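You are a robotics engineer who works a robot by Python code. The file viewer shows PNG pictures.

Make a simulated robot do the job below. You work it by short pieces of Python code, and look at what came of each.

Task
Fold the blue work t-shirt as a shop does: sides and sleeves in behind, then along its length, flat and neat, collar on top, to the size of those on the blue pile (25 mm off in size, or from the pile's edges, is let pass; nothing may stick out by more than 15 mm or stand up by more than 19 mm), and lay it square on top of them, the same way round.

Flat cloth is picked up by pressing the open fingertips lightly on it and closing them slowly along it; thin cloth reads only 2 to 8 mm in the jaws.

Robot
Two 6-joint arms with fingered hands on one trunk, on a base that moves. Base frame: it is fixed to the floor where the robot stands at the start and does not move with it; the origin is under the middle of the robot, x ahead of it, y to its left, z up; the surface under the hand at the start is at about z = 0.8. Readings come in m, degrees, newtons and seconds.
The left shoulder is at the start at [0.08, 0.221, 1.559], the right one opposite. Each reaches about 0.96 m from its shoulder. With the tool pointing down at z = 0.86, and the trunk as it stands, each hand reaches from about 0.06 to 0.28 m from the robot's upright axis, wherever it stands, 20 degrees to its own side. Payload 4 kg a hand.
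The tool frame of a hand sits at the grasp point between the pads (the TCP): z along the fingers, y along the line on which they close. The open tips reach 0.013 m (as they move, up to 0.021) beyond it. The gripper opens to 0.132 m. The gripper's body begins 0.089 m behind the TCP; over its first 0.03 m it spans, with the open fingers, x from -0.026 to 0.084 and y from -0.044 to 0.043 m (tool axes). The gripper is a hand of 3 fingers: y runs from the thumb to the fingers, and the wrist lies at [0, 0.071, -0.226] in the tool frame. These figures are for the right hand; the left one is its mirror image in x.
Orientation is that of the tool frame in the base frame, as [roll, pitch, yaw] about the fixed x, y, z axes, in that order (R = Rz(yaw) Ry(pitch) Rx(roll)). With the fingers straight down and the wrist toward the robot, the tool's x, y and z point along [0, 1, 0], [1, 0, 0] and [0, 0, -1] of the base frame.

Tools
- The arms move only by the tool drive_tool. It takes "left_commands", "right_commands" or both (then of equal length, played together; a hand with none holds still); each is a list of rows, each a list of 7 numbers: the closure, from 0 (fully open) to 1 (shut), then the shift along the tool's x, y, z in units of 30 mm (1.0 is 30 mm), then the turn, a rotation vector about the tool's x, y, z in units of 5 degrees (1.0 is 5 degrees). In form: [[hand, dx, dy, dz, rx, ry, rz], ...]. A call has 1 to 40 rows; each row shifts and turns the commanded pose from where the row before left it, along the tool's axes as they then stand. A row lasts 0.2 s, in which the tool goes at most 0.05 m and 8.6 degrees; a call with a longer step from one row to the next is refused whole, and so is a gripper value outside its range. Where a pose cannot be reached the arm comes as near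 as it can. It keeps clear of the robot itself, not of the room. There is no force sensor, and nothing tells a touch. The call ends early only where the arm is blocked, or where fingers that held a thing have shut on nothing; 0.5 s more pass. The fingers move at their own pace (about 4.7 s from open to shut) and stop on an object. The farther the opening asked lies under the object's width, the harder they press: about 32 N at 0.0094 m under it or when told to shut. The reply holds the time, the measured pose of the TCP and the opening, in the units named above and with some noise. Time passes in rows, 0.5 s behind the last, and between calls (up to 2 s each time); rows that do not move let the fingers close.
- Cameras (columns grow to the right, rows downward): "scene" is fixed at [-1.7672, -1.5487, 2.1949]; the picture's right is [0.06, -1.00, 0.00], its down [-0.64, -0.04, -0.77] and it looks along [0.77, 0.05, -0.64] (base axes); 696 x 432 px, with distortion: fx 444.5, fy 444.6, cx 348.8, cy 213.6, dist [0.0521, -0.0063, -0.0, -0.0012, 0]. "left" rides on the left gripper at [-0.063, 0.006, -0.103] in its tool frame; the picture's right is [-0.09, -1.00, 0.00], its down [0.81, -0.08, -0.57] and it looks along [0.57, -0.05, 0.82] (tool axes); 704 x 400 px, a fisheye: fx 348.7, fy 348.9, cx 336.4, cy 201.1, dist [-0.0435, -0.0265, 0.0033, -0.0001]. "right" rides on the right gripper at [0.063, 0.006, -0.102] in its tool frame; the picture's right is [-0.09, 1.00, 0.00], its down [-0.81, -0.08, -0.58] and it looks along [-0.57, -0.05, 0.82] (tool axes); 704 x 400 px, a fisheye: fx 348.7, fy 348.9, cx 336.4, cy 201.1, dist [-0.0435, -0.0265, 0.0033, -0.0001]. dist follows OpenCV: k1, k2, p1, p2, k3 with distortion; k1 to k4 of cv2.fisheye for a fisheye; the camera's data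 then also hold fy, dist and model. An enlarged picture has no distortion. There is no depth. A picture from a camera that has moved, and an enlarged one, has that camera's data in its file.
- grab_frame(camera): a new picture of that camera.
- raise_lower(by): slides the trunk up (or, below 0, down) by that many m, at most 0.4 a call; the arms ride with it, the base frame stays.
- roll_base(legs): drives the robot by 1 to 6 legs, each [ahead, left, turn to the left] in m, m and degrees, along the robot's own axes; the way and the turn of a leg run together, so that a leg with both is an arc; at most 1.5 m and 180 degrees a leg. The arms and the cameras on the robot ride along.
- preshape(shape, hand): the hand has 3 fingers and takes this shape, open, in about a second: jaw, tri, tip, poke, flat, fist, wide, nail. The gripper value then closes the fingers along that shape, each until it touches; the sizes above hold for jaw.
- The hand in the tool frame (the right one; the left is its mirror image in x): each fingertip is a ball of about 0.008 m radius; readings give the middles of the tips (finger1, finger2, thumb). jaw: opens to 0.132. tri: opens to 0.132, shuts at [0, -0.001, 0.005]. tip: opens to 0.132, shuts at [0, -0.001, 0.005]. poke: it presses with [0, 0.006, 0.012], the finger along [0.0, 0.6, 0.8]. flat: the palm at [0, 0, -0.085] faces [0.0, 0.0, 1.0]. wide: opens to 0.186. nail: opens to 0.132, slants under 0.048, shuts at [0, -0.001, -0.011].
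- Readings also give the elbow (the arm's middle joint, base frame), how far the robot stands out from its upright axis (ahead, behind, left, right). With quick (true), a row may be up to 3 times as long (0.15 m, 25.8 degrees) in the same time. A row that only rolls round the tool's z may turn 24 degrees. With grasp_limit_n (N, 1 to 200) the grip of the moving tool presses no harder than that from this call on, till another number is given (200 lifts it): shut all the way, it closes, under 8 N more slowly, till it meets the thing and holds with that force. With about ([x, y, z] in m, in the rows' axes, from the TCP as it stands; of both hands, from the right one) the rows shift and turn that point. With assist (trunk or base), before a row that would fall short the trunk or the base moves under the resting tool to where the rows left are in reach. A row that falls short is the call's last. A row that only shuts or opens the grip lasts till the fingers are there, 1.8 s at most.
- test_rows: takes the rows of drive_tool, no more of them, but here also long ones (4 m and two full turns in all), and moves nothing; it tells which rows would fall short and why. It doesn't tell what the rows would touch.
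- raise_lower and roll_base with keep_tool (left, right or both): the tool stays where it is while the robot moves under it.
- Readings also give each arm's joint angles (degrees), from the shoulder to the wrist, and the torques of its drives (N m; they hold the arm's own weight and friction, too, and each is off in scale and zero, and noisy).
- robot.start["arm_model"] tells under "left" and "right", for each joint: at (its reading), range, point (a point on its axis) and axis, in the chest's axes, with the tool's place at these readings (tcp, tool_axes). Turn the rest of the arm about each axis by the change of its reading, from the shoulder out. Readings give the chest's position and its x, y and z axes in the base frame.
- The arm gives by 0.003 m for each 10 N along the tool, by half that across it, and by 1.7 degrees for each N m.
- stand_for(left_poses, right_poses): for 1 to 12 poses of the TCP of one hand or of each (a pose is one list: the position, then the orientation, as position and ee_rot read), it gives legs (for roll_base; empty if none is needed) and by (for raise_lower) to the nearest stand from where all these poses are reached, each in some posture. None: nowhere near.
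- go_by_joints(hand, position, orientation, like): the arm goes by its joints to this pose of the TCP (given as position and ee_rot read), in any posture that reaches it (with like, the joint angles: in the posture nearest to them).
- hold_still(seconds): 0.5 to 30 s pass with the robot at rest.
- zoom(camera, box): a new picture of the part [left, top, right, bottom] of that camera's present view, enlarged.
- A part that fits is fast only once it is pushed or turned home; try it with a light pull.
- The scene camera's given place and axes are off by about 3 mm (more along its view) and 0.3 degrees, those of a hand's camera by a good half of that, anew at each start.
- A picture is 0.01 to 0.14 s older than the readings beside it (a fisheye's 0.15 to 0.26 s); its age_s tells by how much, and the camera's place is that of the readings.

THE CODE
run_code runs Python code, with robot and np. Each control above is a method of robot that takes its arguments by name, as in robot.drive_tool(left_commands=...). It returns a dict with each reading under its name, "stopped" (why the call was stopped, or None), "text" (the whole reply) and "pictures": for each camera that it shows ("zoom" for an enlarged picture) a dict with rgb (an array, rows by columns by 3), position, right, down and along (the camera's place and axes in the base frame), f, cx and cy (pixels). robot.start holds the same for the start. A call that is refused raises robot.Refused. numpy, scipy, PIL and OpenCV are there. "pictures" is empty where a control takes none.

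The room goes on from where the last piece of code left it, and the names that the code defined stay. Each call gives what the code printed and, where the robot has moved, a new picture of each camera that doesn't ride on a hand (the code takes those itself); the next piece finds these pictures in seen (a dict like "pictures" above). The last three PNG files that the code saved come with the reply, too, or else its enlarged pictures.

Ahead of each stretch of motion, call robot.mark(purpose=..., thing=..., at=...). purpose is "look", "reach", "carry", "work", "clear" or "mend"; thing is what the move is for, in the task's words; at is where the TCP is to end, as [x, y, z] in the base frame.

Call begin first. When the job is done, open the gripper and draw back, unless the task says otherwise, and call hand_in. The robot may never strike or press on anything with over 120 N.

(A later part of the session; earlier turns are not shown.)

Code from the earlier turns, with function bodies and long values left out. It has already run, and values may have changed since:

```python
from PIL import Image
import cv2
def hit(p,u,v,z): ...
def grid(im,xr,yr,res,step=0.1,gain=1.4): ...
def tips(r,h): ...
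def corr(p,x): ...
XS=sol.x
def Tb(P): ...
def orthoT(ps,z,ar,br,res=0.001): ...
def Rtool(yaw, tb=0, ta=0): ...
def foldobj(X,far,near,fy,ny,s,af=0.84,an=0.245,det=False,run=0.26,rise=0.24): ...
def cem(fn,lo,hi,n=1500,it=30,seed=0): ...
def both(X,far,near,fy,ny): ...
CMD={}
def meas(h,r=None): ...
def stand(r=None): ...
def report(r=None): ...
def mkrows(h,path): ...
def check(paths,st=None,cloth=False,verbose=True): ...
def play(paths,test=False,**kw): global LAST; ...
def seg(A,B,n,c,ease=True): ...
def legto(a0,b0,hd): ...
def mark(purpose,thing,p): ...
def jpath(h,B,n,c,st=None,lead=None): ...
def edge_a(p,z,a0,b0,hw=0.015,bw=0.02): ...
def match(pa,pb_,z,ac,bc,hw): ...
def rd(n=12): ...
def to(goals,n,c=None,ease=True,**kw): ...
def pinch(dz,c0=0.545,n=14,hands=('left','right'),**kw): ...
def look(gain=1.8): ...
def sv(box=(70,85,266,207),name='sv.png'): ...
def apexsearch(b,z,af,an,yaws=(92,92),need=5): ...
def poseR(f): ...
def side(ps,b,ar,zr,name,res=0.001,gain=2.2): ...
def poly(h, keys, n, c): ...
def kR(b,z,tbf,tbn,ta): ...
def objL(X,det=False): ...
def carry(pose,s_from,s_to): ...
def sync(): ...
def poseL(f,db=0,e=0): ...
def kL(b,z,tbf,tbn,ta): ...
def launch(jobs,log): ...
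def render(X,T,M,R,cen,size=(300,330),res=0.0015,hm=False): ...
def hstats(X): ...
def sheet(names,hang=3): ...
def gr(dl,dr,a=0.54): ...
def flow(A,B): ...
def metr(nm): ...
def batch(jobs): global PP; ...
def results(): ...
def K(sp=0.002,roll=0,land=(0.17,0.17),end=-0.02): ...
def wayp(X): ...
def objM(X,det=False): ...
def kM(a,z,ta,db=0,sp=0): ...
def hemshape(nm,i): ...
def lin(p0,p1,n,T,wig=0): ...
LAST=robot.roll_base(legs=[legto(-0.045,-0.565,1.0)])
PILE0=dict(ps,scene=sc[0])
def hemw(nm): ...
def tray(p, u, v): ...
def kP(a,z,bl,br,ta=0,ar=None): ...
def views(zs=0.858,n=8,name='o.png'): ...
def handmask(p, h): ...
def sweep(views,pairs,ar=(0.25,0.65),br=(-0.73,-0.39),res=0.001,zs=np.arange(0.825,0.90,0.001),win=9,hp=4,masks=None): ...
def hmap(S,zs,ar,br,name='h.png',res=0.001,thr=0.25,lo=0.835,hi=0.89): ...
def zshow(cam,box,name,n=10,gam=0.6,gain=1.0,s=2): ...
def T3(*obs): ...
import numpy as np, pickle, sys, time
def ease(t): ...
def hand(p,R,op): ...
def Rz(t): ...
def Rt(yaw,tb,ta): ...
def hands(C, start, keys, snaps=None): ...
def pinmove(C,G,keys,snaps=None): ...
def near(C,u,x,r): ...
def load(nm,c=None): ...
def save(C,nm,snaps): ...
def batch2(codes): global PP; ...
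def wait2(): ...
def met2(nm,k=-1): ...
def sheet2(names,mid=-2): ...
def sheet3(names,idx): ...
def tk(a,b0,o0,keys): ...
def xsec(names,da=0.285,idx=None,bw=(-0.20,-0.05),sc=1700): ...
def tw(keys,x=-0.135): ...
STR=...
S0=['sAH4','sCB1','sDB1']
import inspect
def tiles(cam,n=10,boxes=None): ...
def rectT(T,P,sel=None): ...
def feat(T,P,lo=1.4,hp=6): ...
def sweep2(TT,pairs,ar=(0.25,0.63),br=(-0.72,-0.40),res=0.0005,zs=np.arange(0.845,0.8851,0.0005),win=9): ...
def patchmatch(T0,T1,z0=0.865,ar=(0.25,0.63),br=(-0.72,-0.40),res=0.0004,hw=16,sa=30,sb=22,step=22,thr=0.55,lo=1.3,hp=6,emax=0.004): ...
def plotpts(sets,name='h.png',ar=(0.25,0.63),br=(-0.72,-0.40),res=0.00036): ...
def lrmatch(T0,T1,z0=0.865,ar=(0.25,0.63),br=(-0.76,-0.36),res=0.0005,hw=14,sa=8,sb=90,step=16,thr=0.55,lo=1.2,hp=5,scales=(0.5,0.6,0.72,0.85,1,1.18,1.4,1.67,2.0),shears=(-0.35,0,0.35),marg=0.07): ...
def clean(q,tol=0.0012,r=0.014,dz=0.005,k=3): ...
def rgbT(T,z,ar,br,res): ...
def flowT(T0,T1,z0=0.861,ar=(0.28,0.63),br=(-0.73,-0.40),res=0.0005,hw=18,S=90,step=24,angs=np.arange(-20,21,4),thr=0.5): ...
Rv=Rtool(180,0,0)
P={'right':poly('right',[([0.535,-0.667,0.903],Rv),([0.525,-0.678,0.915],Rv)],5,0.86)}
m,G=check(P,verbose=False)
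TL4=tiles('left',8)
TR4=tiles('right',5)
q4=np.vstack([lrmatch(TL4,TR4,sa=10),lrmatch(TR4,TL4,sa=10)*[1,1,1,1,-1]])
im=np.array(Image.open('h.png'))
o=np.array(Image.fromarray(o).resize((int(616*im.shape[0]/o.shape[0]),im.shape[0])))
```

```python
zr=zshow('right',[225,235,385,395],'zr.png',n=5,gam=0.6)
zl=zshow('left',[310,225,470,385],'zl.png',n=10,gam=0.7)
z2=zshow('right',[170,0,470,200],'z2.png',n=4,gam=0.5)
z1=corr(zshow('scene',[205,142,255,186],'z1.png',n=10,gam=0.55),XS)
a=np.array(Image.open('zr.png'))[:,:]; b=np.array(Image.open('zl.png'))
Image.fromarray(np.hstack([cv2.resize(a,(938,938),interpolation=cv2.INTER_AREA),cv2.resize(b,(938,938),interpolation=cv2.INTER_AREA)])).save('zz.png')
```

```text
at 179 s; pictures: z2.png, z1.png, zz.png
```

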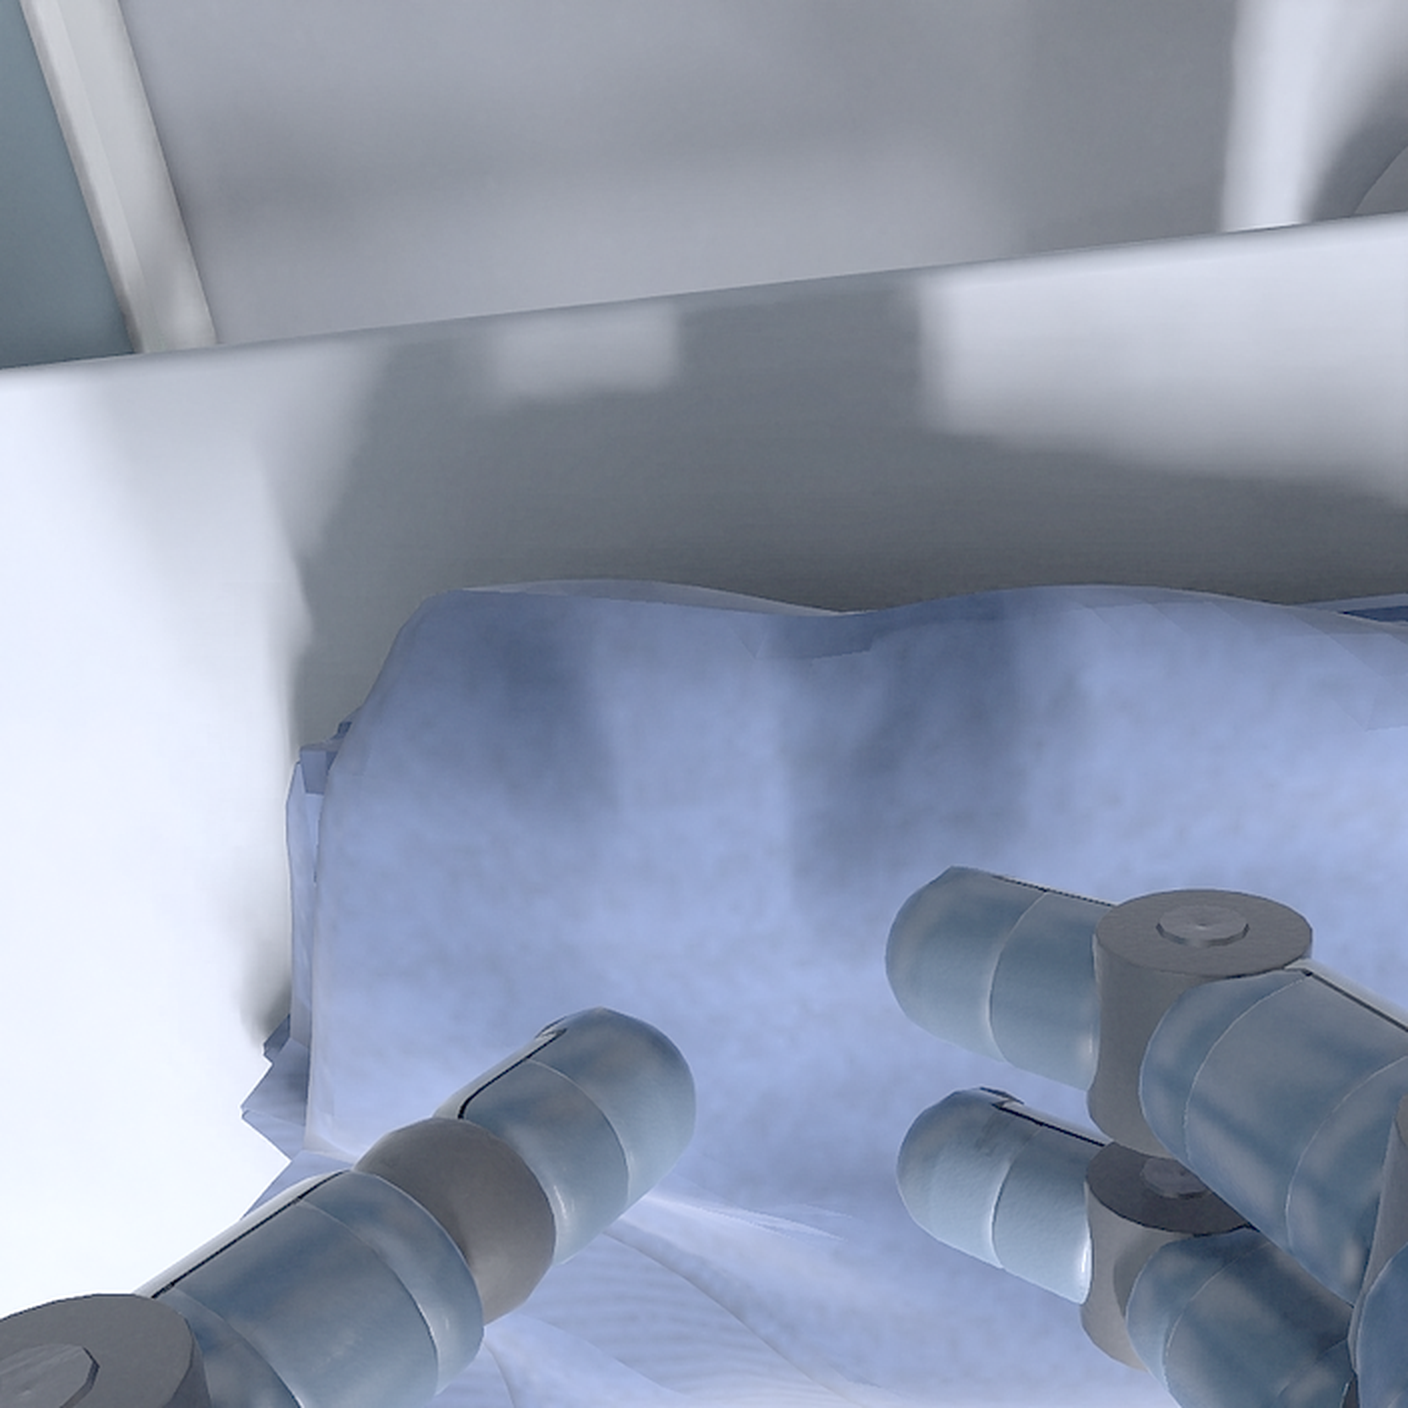

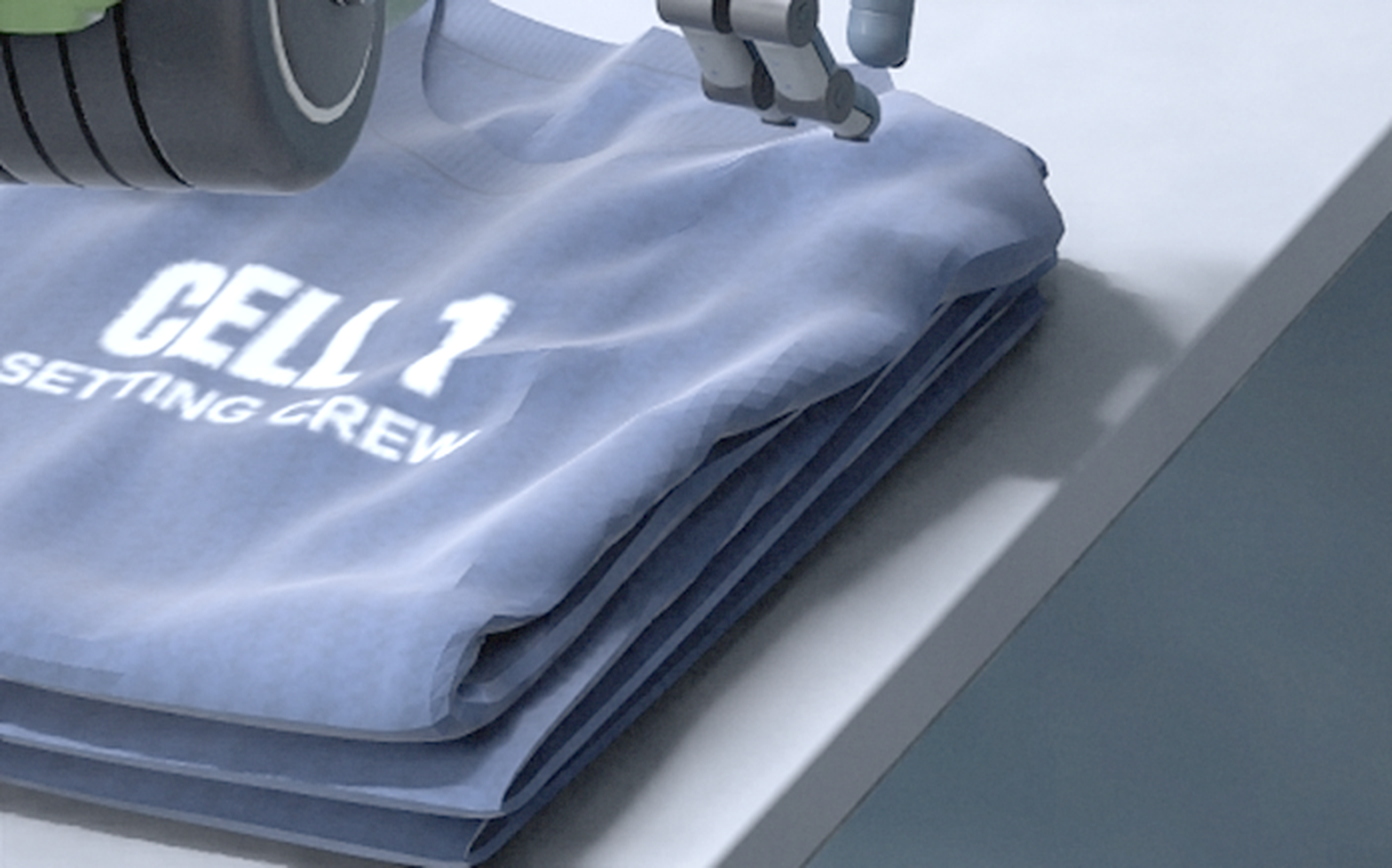

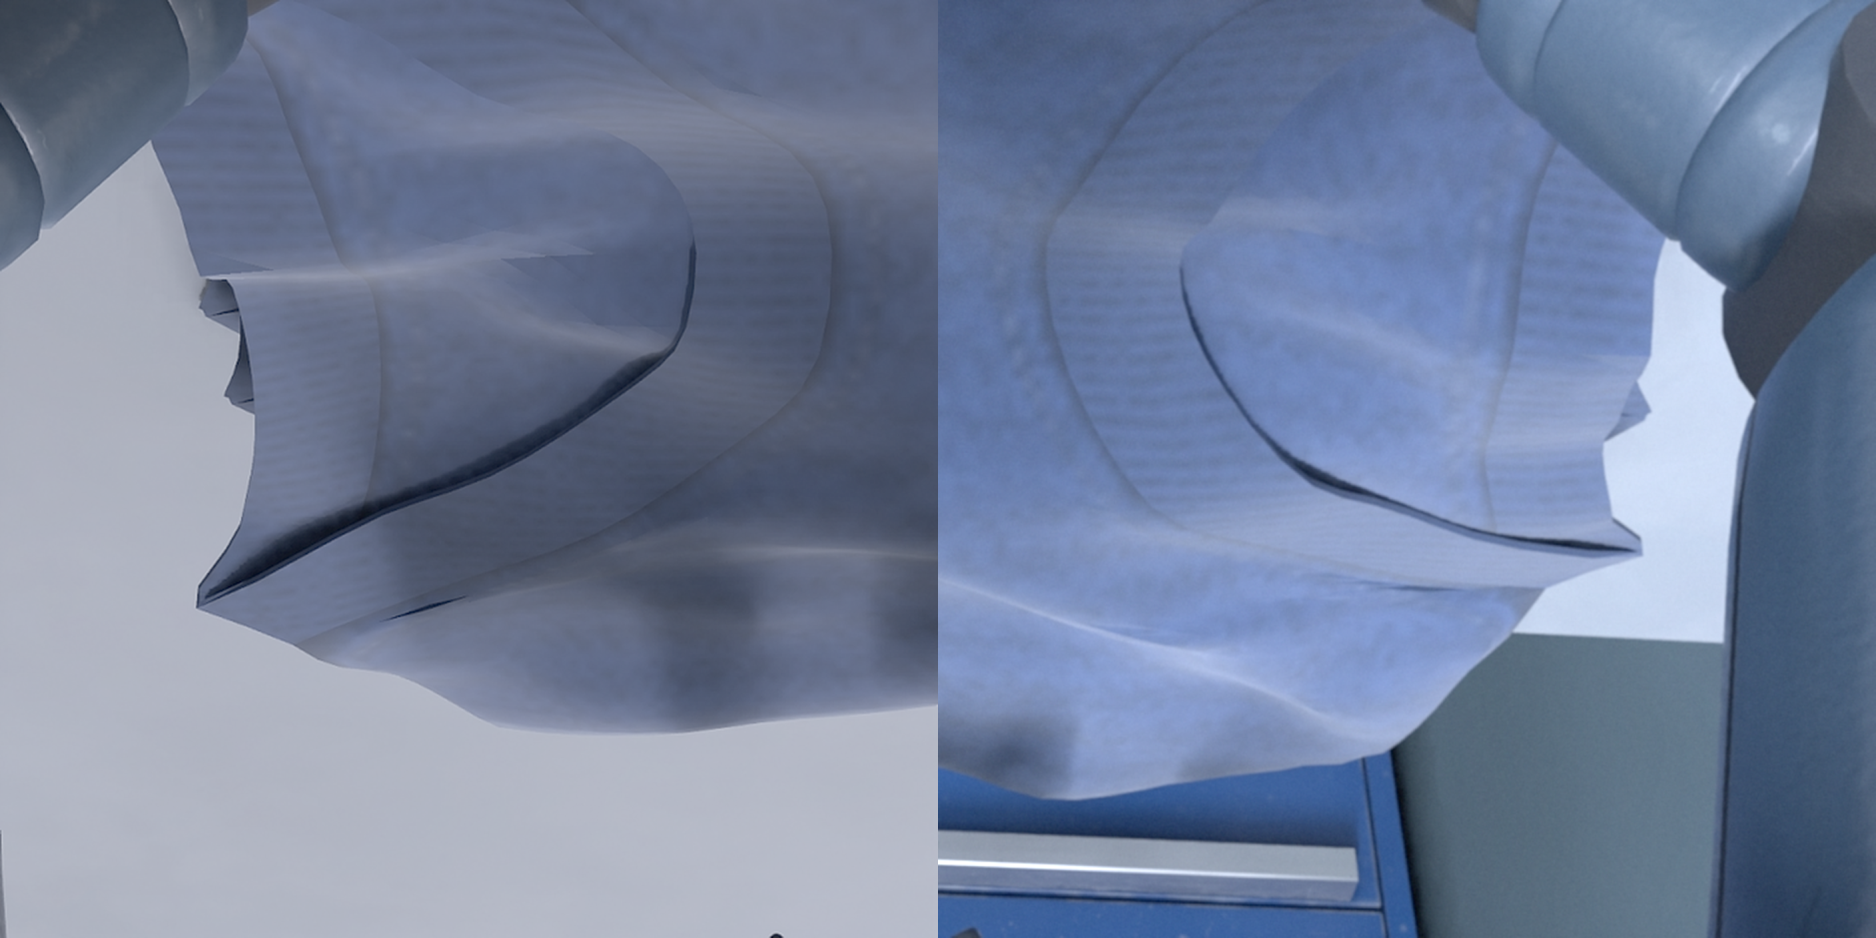

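```python
k=704/938
print('neck apex',T3((zr,205*k,276*k),(z1,655/2,28/2)))
print('neck seam apex',T3((zr,352*k,270*k),(z1,625/2,58/2)))
print('corner',T3((z2,450/2,592/2),(z1,1065/2,228/2)))
print('waist',T3((z2,850/2,611/2),(z1,940/2,305/2)))
for u,v in ((450,592),(520,584),(600,580),(700,588),(850,611),(1000,590),(1100,585),(1200,592),(1300,605),(1400,622)):
    print((u,v),[Tb(hit(z2,u/2,v/2,z)).round(4) for z in (0.842,0.85)])
z3=zshow('left',[330,20,530,200],'z3.png',n=6,gam=0.7)
```

```text
neck apex (array([ 0.5992, -0.5639,  0.8623]), array([0.0011, 0.0011]))
neck seam apex (array([ 0.5769, -0.5675,  0.8656]), array([0.0014, 0.0014]))
corner (array([ 0.5666, -0.7138,  0.8417]), array([0.0005, 0.0005]))
waist (array([ 0.5151, -0.7053,  0.8447]), array([0.0019, 0.0019]))
(450, 592) [array([ 0.5662, -0.7134,  0.842 ]), array([ 0.5641, -0.7146,  0.85  ])]
(520, 584) [array([ 0.5572, -0.7135,  0.842 ]), array([ 0.5555, -0.7147,  0.85  ])]
(600, 580) [array([ 0.5471, -0.713 ,  0.842 ]), array([ 0.5458, -0.7143,  0.85  ])]
(700, 588) [array([ 0.5347, -0.7109,  0.842 ]), array([ 0.534 , -0.7123,  0.85  ])]
(850, 611) [array([ 0.516 , -0.7065,  0.842 ]), array([ 0.5162, -0.708 ,  0.85  ])]
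(1000, 590) [array([ 0.4969, -0.7072,  0.842 ]), array([ 0.498 , -0.7087,  0.85  ])]
(1100, 585) [array([ 0.4843, -0.7066,  0.842 ]), array([ 0.4859, -0.7082,  0.85  ])]
(1200, 592) [array([ 0.4717, -0.7047,  0.842 ]), array([ 0.4739, -0.7063,  0.85  ])]
(1300, 605) [array([ 0.4589, -0.7019,  0.842 ]), array([ 0.4616, -0.7037,  0.85  ])]
(1400, 622) [array([ 0.4458, -0.6987,  0.842 ]), array([ 0.4492, -0.7006,  0.85  ])]
at 179 s; pictures: z3.png
```

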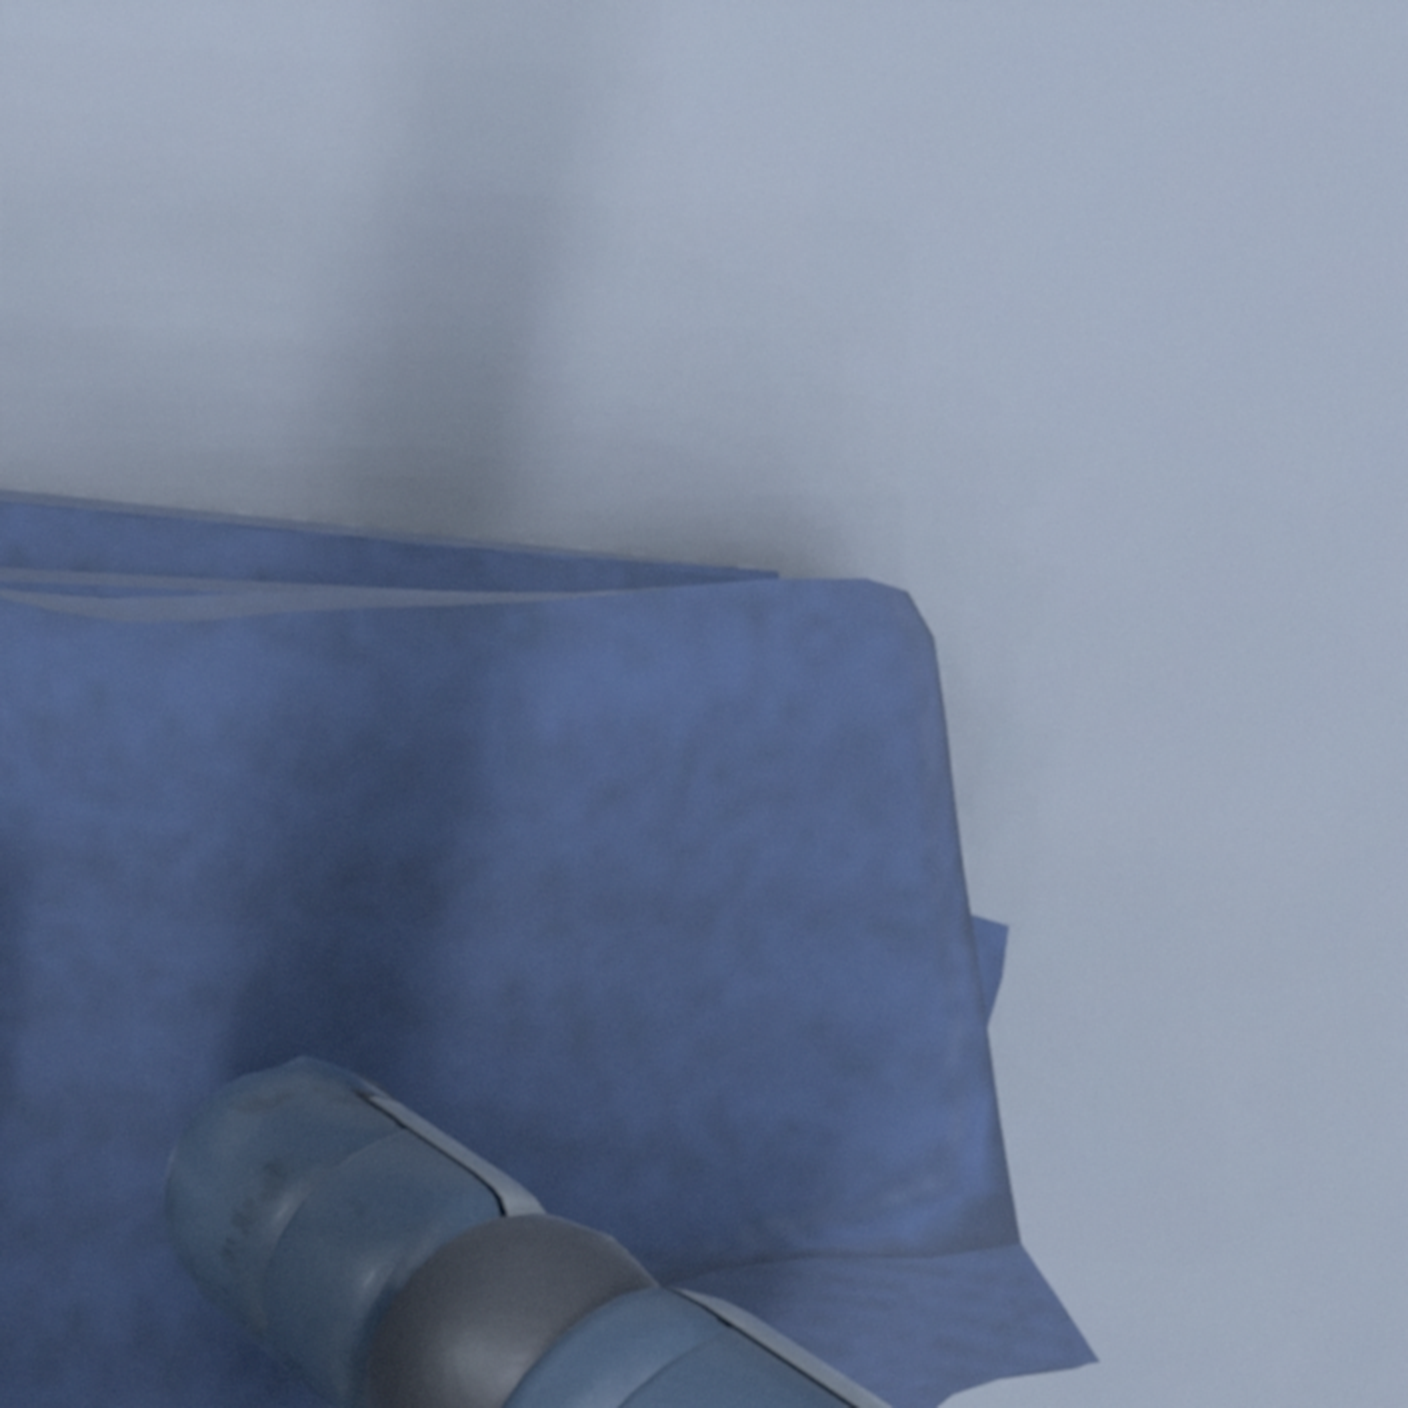

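```python
for u,v in ((865,578),(908,592),(620,591),(130,620)):
    print((u,v),[Tb(hit(z3,u/2,v/2,z)).round(4) for z in (0.848,0.854)])
for u,v in ((778,571),(400,531),(0,490)):
    print('pile',(u,v),[Tb(hit(z3,u/2,v/2,z)).round(4) for z in (0.805,0.815,0.825,0.833)])
for u,v in ((0,568),(400,587)):
    print('hem half',(u,v),[Tb(hit(z3,u/2,v/2,z)).round(4) for z in (0.835,0.842)])
print('peek',[Tb(hit(z3,1008/2,927/2,z)).round(4) for z in (0.835,0.845)])
print(type(PILE0), PILE0.keys() if isinstance(PILE0,dict) else len(PILE0))
try:
    Image.fromarray(np.hstack([np.array(grid(orthoT([p],0.833,(0.22,0.68),(-0.76,-0.36),0.00065),(0.22,0.68),(-0.76,-0.36),0.00065,0.05,1.7)) for p in (PILE0.values() if 'rgb' not in PILE0 else [PILE0])][:3])).save('pile.png')
except Exception as e: print(e)
```

```text
(865, 578) [array([ 0.5741, -0.4093,  0.848 ]), array([ 0.5715, -0.4082,  0.854 ])]
(908, 592) [array([ 0.5783, -0.41  ,  0.848 ]), array([ 0.5755, -0.4089,  0.854 ])]
(620, 591) [array([ 0.5533, -0.4123,  0.848 ]), array([ 0.5514, -0.4111,  0.854 ])]
(130, 620) [array([ 0.5112, -0.4187,  0.848 ]), array([ 0.5107, -0.4172,  0.854 ])]
pile (778, 571) [array([ 0.5834, -0.4174,  0.805 ]), array([ 0.5795, -0.4156,  0.815 ]), array([ 0.5755, -0.4137,  0.825 ]), array([ 0.5724, -0.4122,  0.833 ])]
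pile (400, 531) [array([ 0.5419, -0.4172,  0.805 ]), array([ 0.5399, -0.4154,  0.815 ]), array([ 0.5379, -0.4135,  0.825 ]), array([ 0.5363, -0.412 ,  0.833 ])]
pile (0, 490) [array([ 0.4989, -0.4172,  0.805 ]), array([ 0.4989, -0.4153,  0.815 ]), array([ 0.4989, -0.4135,  0.825 ]), array([ 0.4989, -0.412 ,  0.833 ])]
hem half (0, 568) [array([ 0.4995, -0.4183,  0.835 ]), array([ 0.4995, -0.4167,  0.842 ])]
hem half (400, 587) [array([ 0.5369, -0.4165,  0.835 ]), array([ 0.5354, -0.415 ,  0.842 ])]
peek [array([ 0.6066, -0.4437,  0.835 ]), array([ 0.6007, -0.4401,  0.845 ])]
<class 'dict'> dict_keys(['left', 'right', 'scene'])
at 179 s; pictures: pile.png
```

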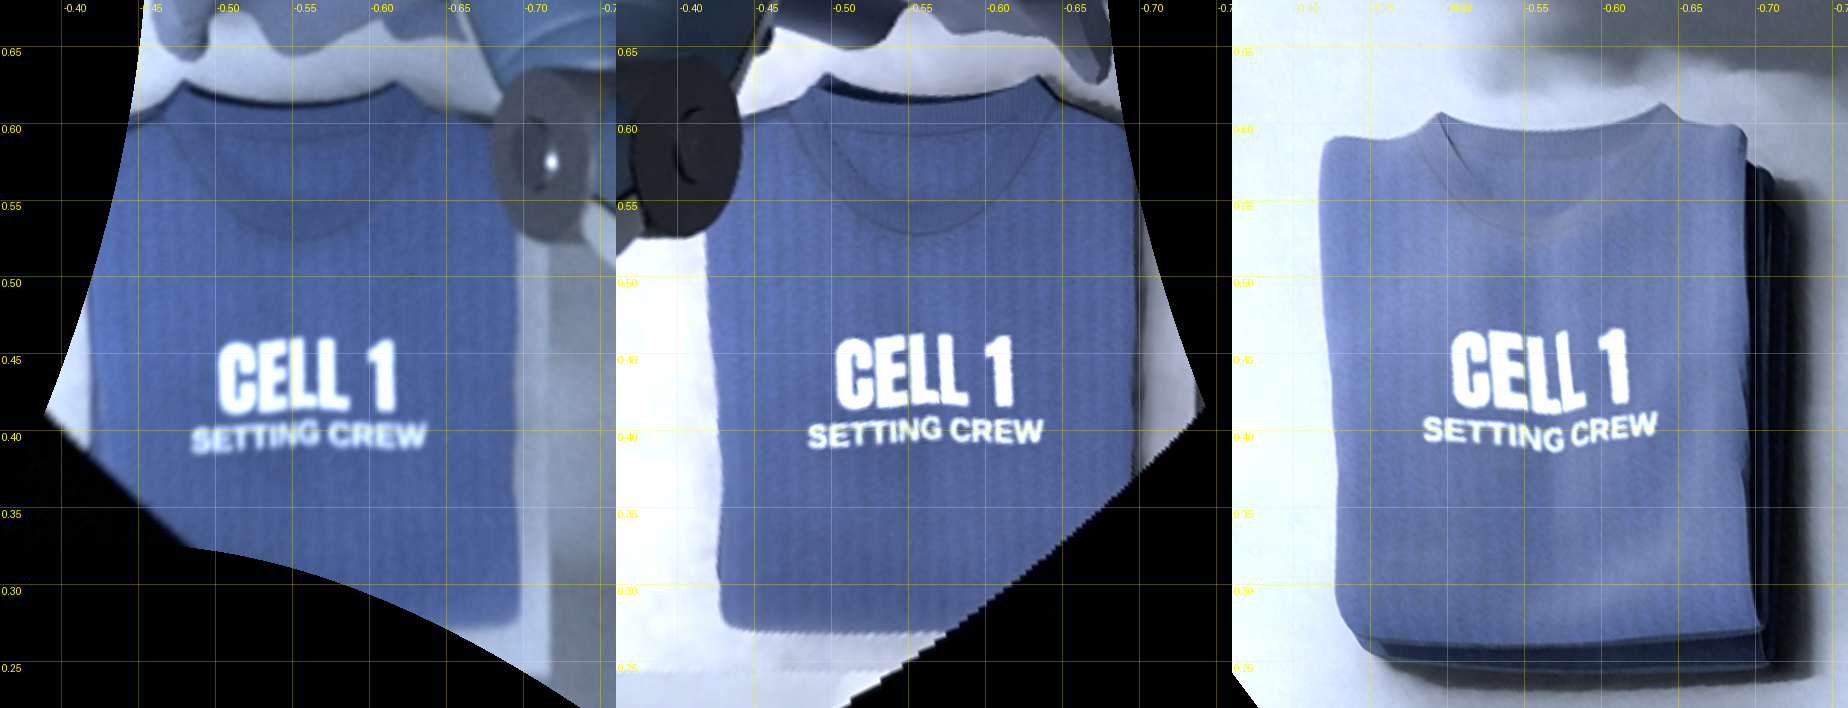

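```python
for h in ('left','right'): print(h,np.array(LAST[h+'_fingertips']), (Tb(tips(LAST,h))-meas(h,LAST)[0]).round(4))
def inner(h,R):
    F=np.array(LAST[h+'_fingertips'])[:2]@R.T
    return F[np.argmin(F[:,1])] if h=='left' else F[np.argmax(F[:,1])]
def tipP(h,R,a,bs,z):
    # TCP pose that puts the inner finger's ball surface at b=bs, its middle at (a,z)
    sg=1 if h=='left' else -1
    return (np.array([a,bs+sg*0.008,z])-inner(h,R),R)
for yl,yr in ((180,180),(172,172),(188,188)):
    RL,RR=Rtool(yl,0,0),Rtool(yr,0,0)
    KL=[tipP('left',RL,0.55,-0.404,0.895),tipP('left',RL,0.564,-0.402,0.875),tipP('left',RL,0.564,-0.403,0.8535)]
    KR=[tipP('right',RR,0.545,-0.715,0.895),tipP('right',RR,0.556,-0.720,0.872),tipP('right',RR,0.556,-0.719,0.846)]
    P={'left':poly('left',KL,7,0.86),'right':poly('right',KR,7,0.86)}
    print(yl,yr); m,G=check(P)
```

```text
left [[-0.0124  0.0173  0.0043]
 [ 0.0123  0.0178  0.0045]
 [-0.0001 -0.0173  0.0037]] [[-0.0173  0.0124 -0.0043]
 [-0.0178 -0.0123 -0.0045]
 [ 0.0173  0.0001 -0.0037]]
right [[ 0.0125  0.0174  0.0069]
 [-0.012   0.0166  0.0052]
 [ 0.0005 -0.0187  0.0041]] [[-0.0174 -0.0125 -0.0069]
 [-0.0166  0.012  -0.0052]
 [ 0.0187 -0.0005 -0.0041]]
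180 180
margin [ 8.  5.  3. -0. -1. -1. -0.]
left jm [ 8.  5.  3. -0. -1. -1. -0.] 
  q_end [  -6.   19.    0.   56.   -5.  -35. -172.]
right jm [9. 7. 4. 1. 1. 1. 2.] 
  q_end [  -5.   16.    0.   59.   -6.  -35. -170.]
172 172
margin [ 6.  1. -5. -4. -2. -1. -1.]
left jm [ 6.  1. -5. -4. -2. -1. -1.] 
  q_end [ -5.  19.   0.  56.   5. -35. 173.]
right jm [11. 12. 12. 13. 14. 15. 16.] 
  q_end [  -6.   16.    0.   59.  -16.  -37. -156.]
188 188
margin [ 8.  2. -5. -4. -3. -3. -3.]
left jm [ 9. 10. 10. 11. 12. 13. 14.] 
  q_end [  -7.   19.    0.   56.  -14.  -37. -158.]
right jm [ 8.  2. -5. -4. -3. -3. -3.] 
  q_end [ -4.  16.   0.  59.   3. -35. 175.]
at 179 s; pictures: none, as the robot has not moved
```

```python
RL,RR=Rtool(188,0,0),Rtool(172,0,0)
KL=[tipP('left',RL,0.55,-0.402,0.897),tipP('left',RL,0.563,-0.400,0.876),tipP('left',RL,0.564,-0.402,0.8535)]
KR=[tipP('right',RR,0.545,-0.716,0.897),tipP('right',RR,0.555,-0.722,0.872),tipP('right',RR,0.556,-0.720,0.846)]
P={'left':poly('left',KL,7,0.86),'right':poly('right',KR,7,0.86)}
sv_=dict(CMD)
for h in P: CMD[h]=(P[h][-1][0],P[h][-1][1])
P['left']+=poly('left',[tipP('left',RL,0.564,-0.4165,0.8535)],5,0.86); P['right']+=poly('right',[tipP('right',RR,0.557,-0.7015,0.847)],5,0.86)
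CMD.update(sv_)
m,G=check(P,verbose=False); print(m.round(0))
r=play(P,test=True)
assert 'every row is in reach' in r['text']
mark('mend','blue work t-shirt',P['right'][-1][0])
r=play(P)
V=views(n=4)
```

```text
[ 9. 10. 10. 11. 11. 13. 14. 14. 15. 16. 16. 17.]
every row is in reach
left fingertips at the last pose, as now bent (base frame): [[0.444, -0.516, 0.854], [0.44, -0.54, 0.854], [0.477, -0.532, 0.855]]
right fingertips at the last pose, as now bent (base frame): [[0.346, -0.85, 0.847], [0.356, -0.828, 0.848], [0.384, -0.853, 0.849]]
t 181.5 stopped None stand [-0.041 -0.566  1.     1.55 ]
left [ 0.5807 -0.3934  0.8584] err mm [0.8 0.4 0.4] deg [ 0.  -0.1  0.1] open 0.019 tipz [0.8541 0.8539 0.8547] q [-7.9, 18.8, 0.0, 56.7, -15.9, -37.3, -155.6] tq [-1.32, 15.68, -0.5, 5.19, -0.55, 0.52, -0.06]
right [ 0.5719 -0.723   0.8525] err mm [0.2 0.6 0.3] deg [-0.3 -0.1  0.2] open 0.0187 tipz [0.8456 0.8472 0.8484] q [-8.3, 16.5, 0.0, 59.0, -18.3, -38.0, -152.3] tq [-0.93, 14.34, 1.15, 6.53, -0.26, 0.44, 0.03]
at 182 s; pictures: scene, o.png, hands.png, sv.png
```

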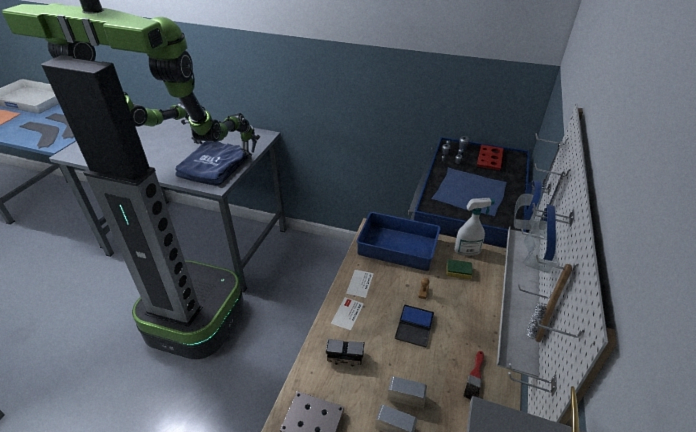

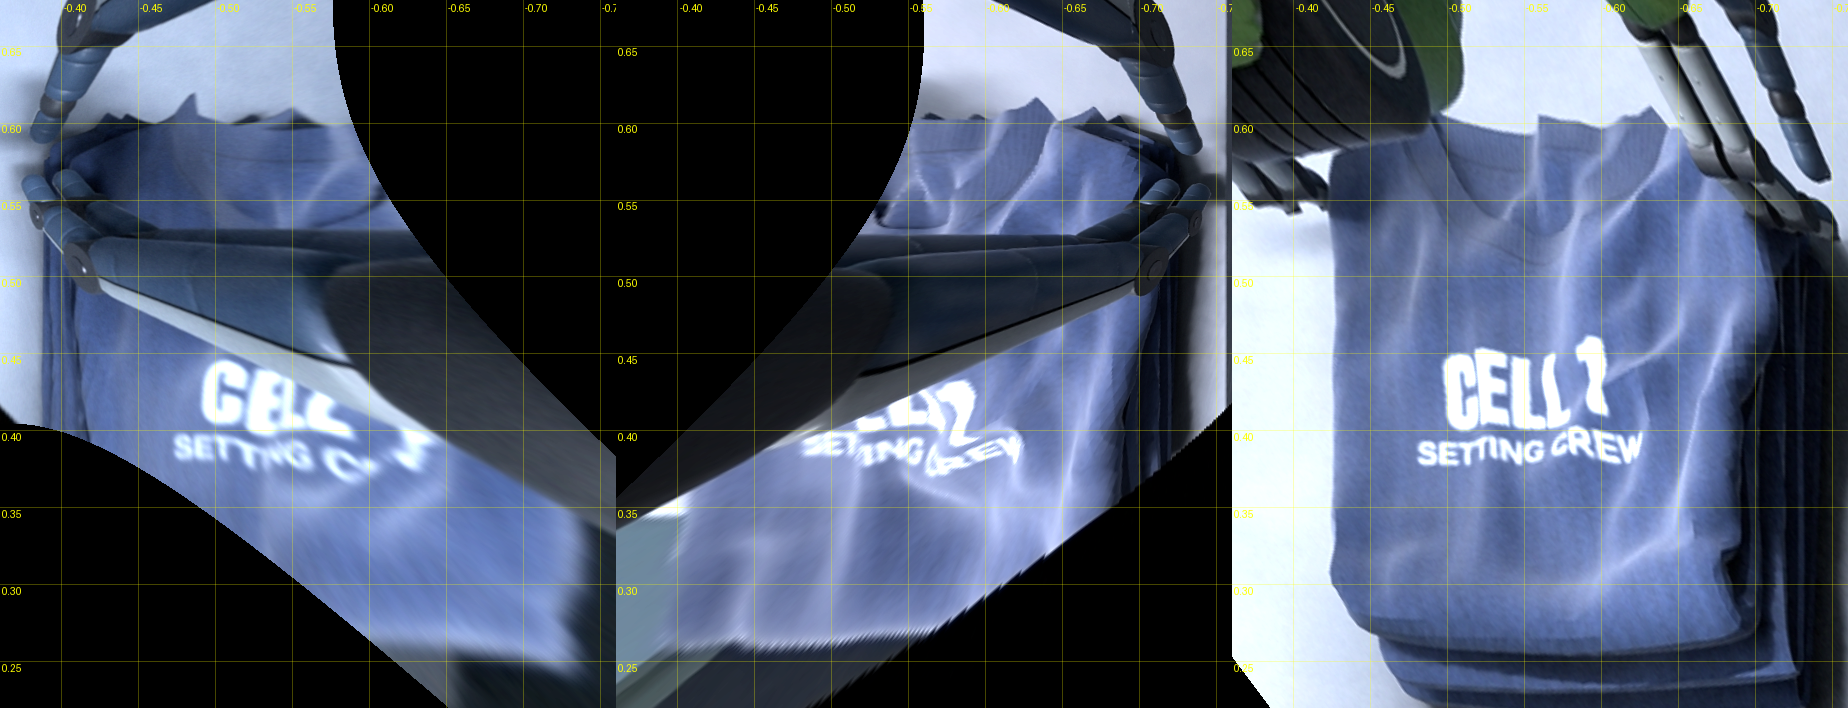

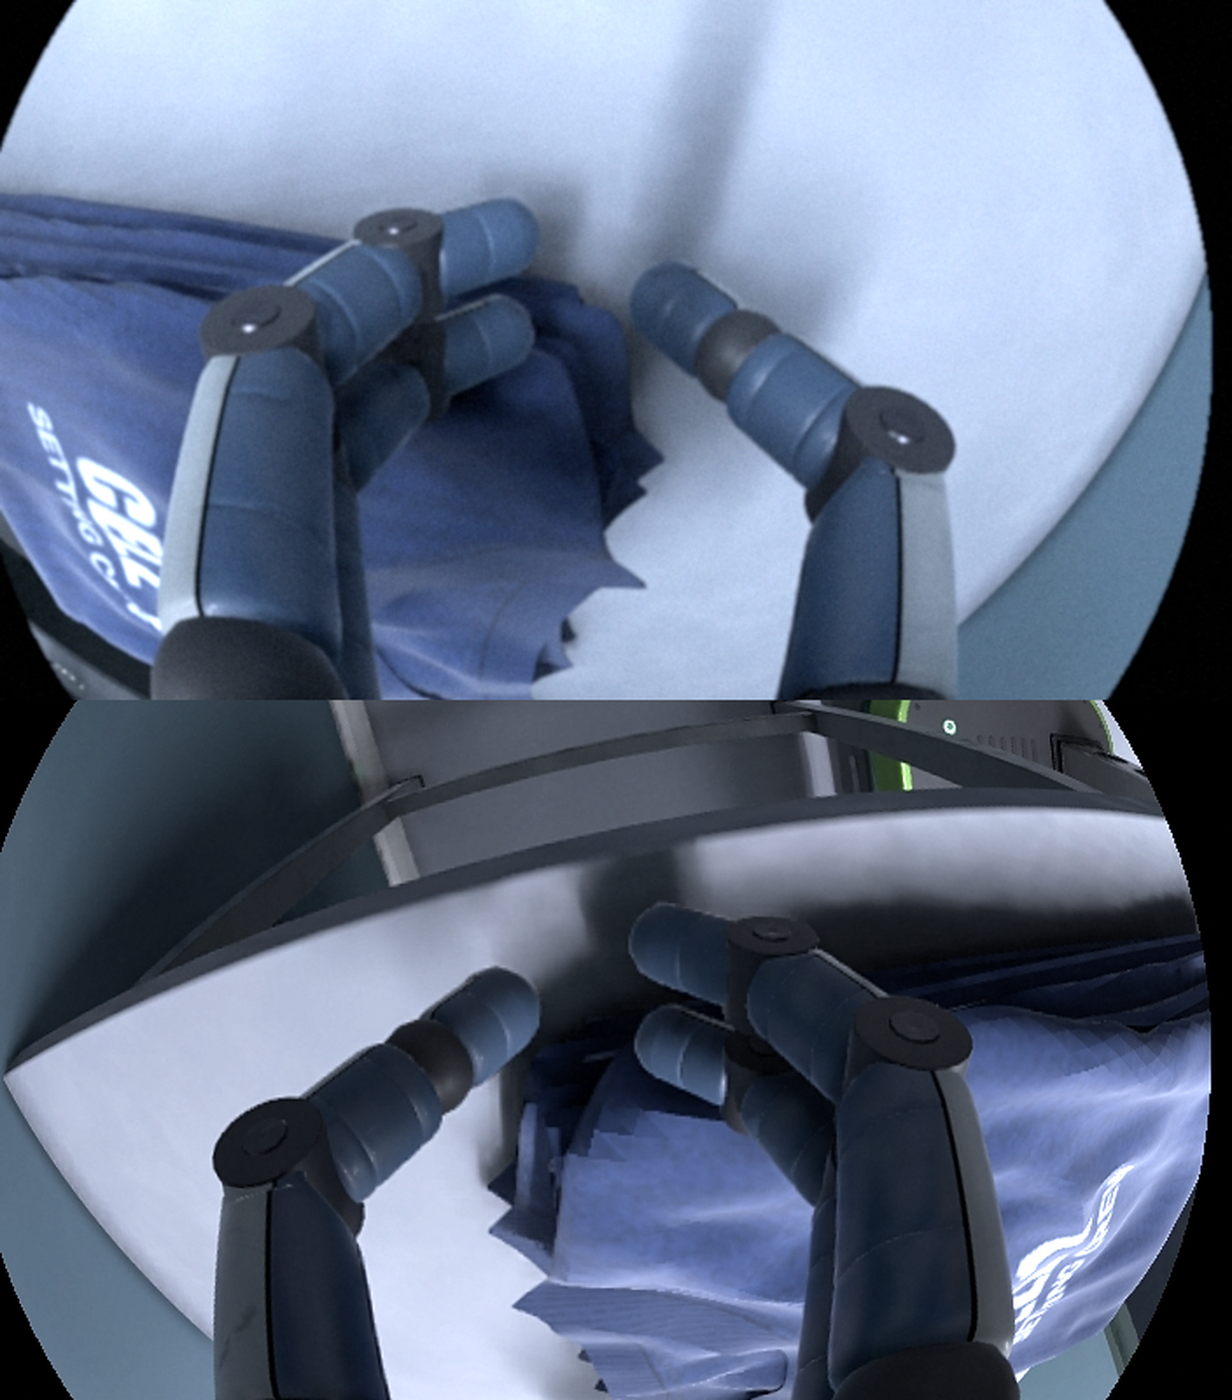

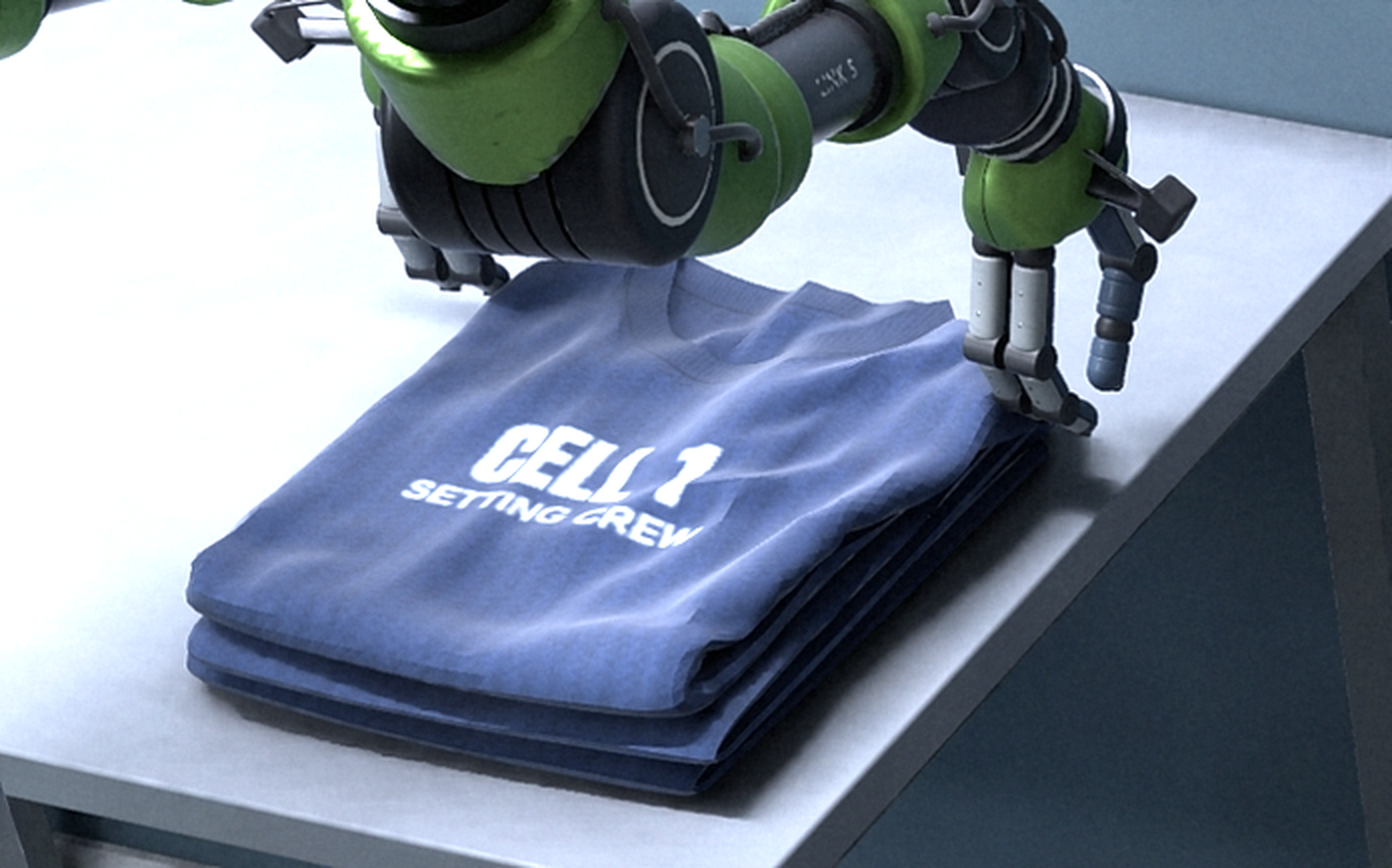

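```python
z2=zshow('right',[270,150,450,350],'z2.png',n=8,gam=0.45)
z3=zshow('left',[220,130,400,330],'z3.png',n=10,gam=0.5)
```

```text
at 182 s; pictures: z2.png, z3.png
```

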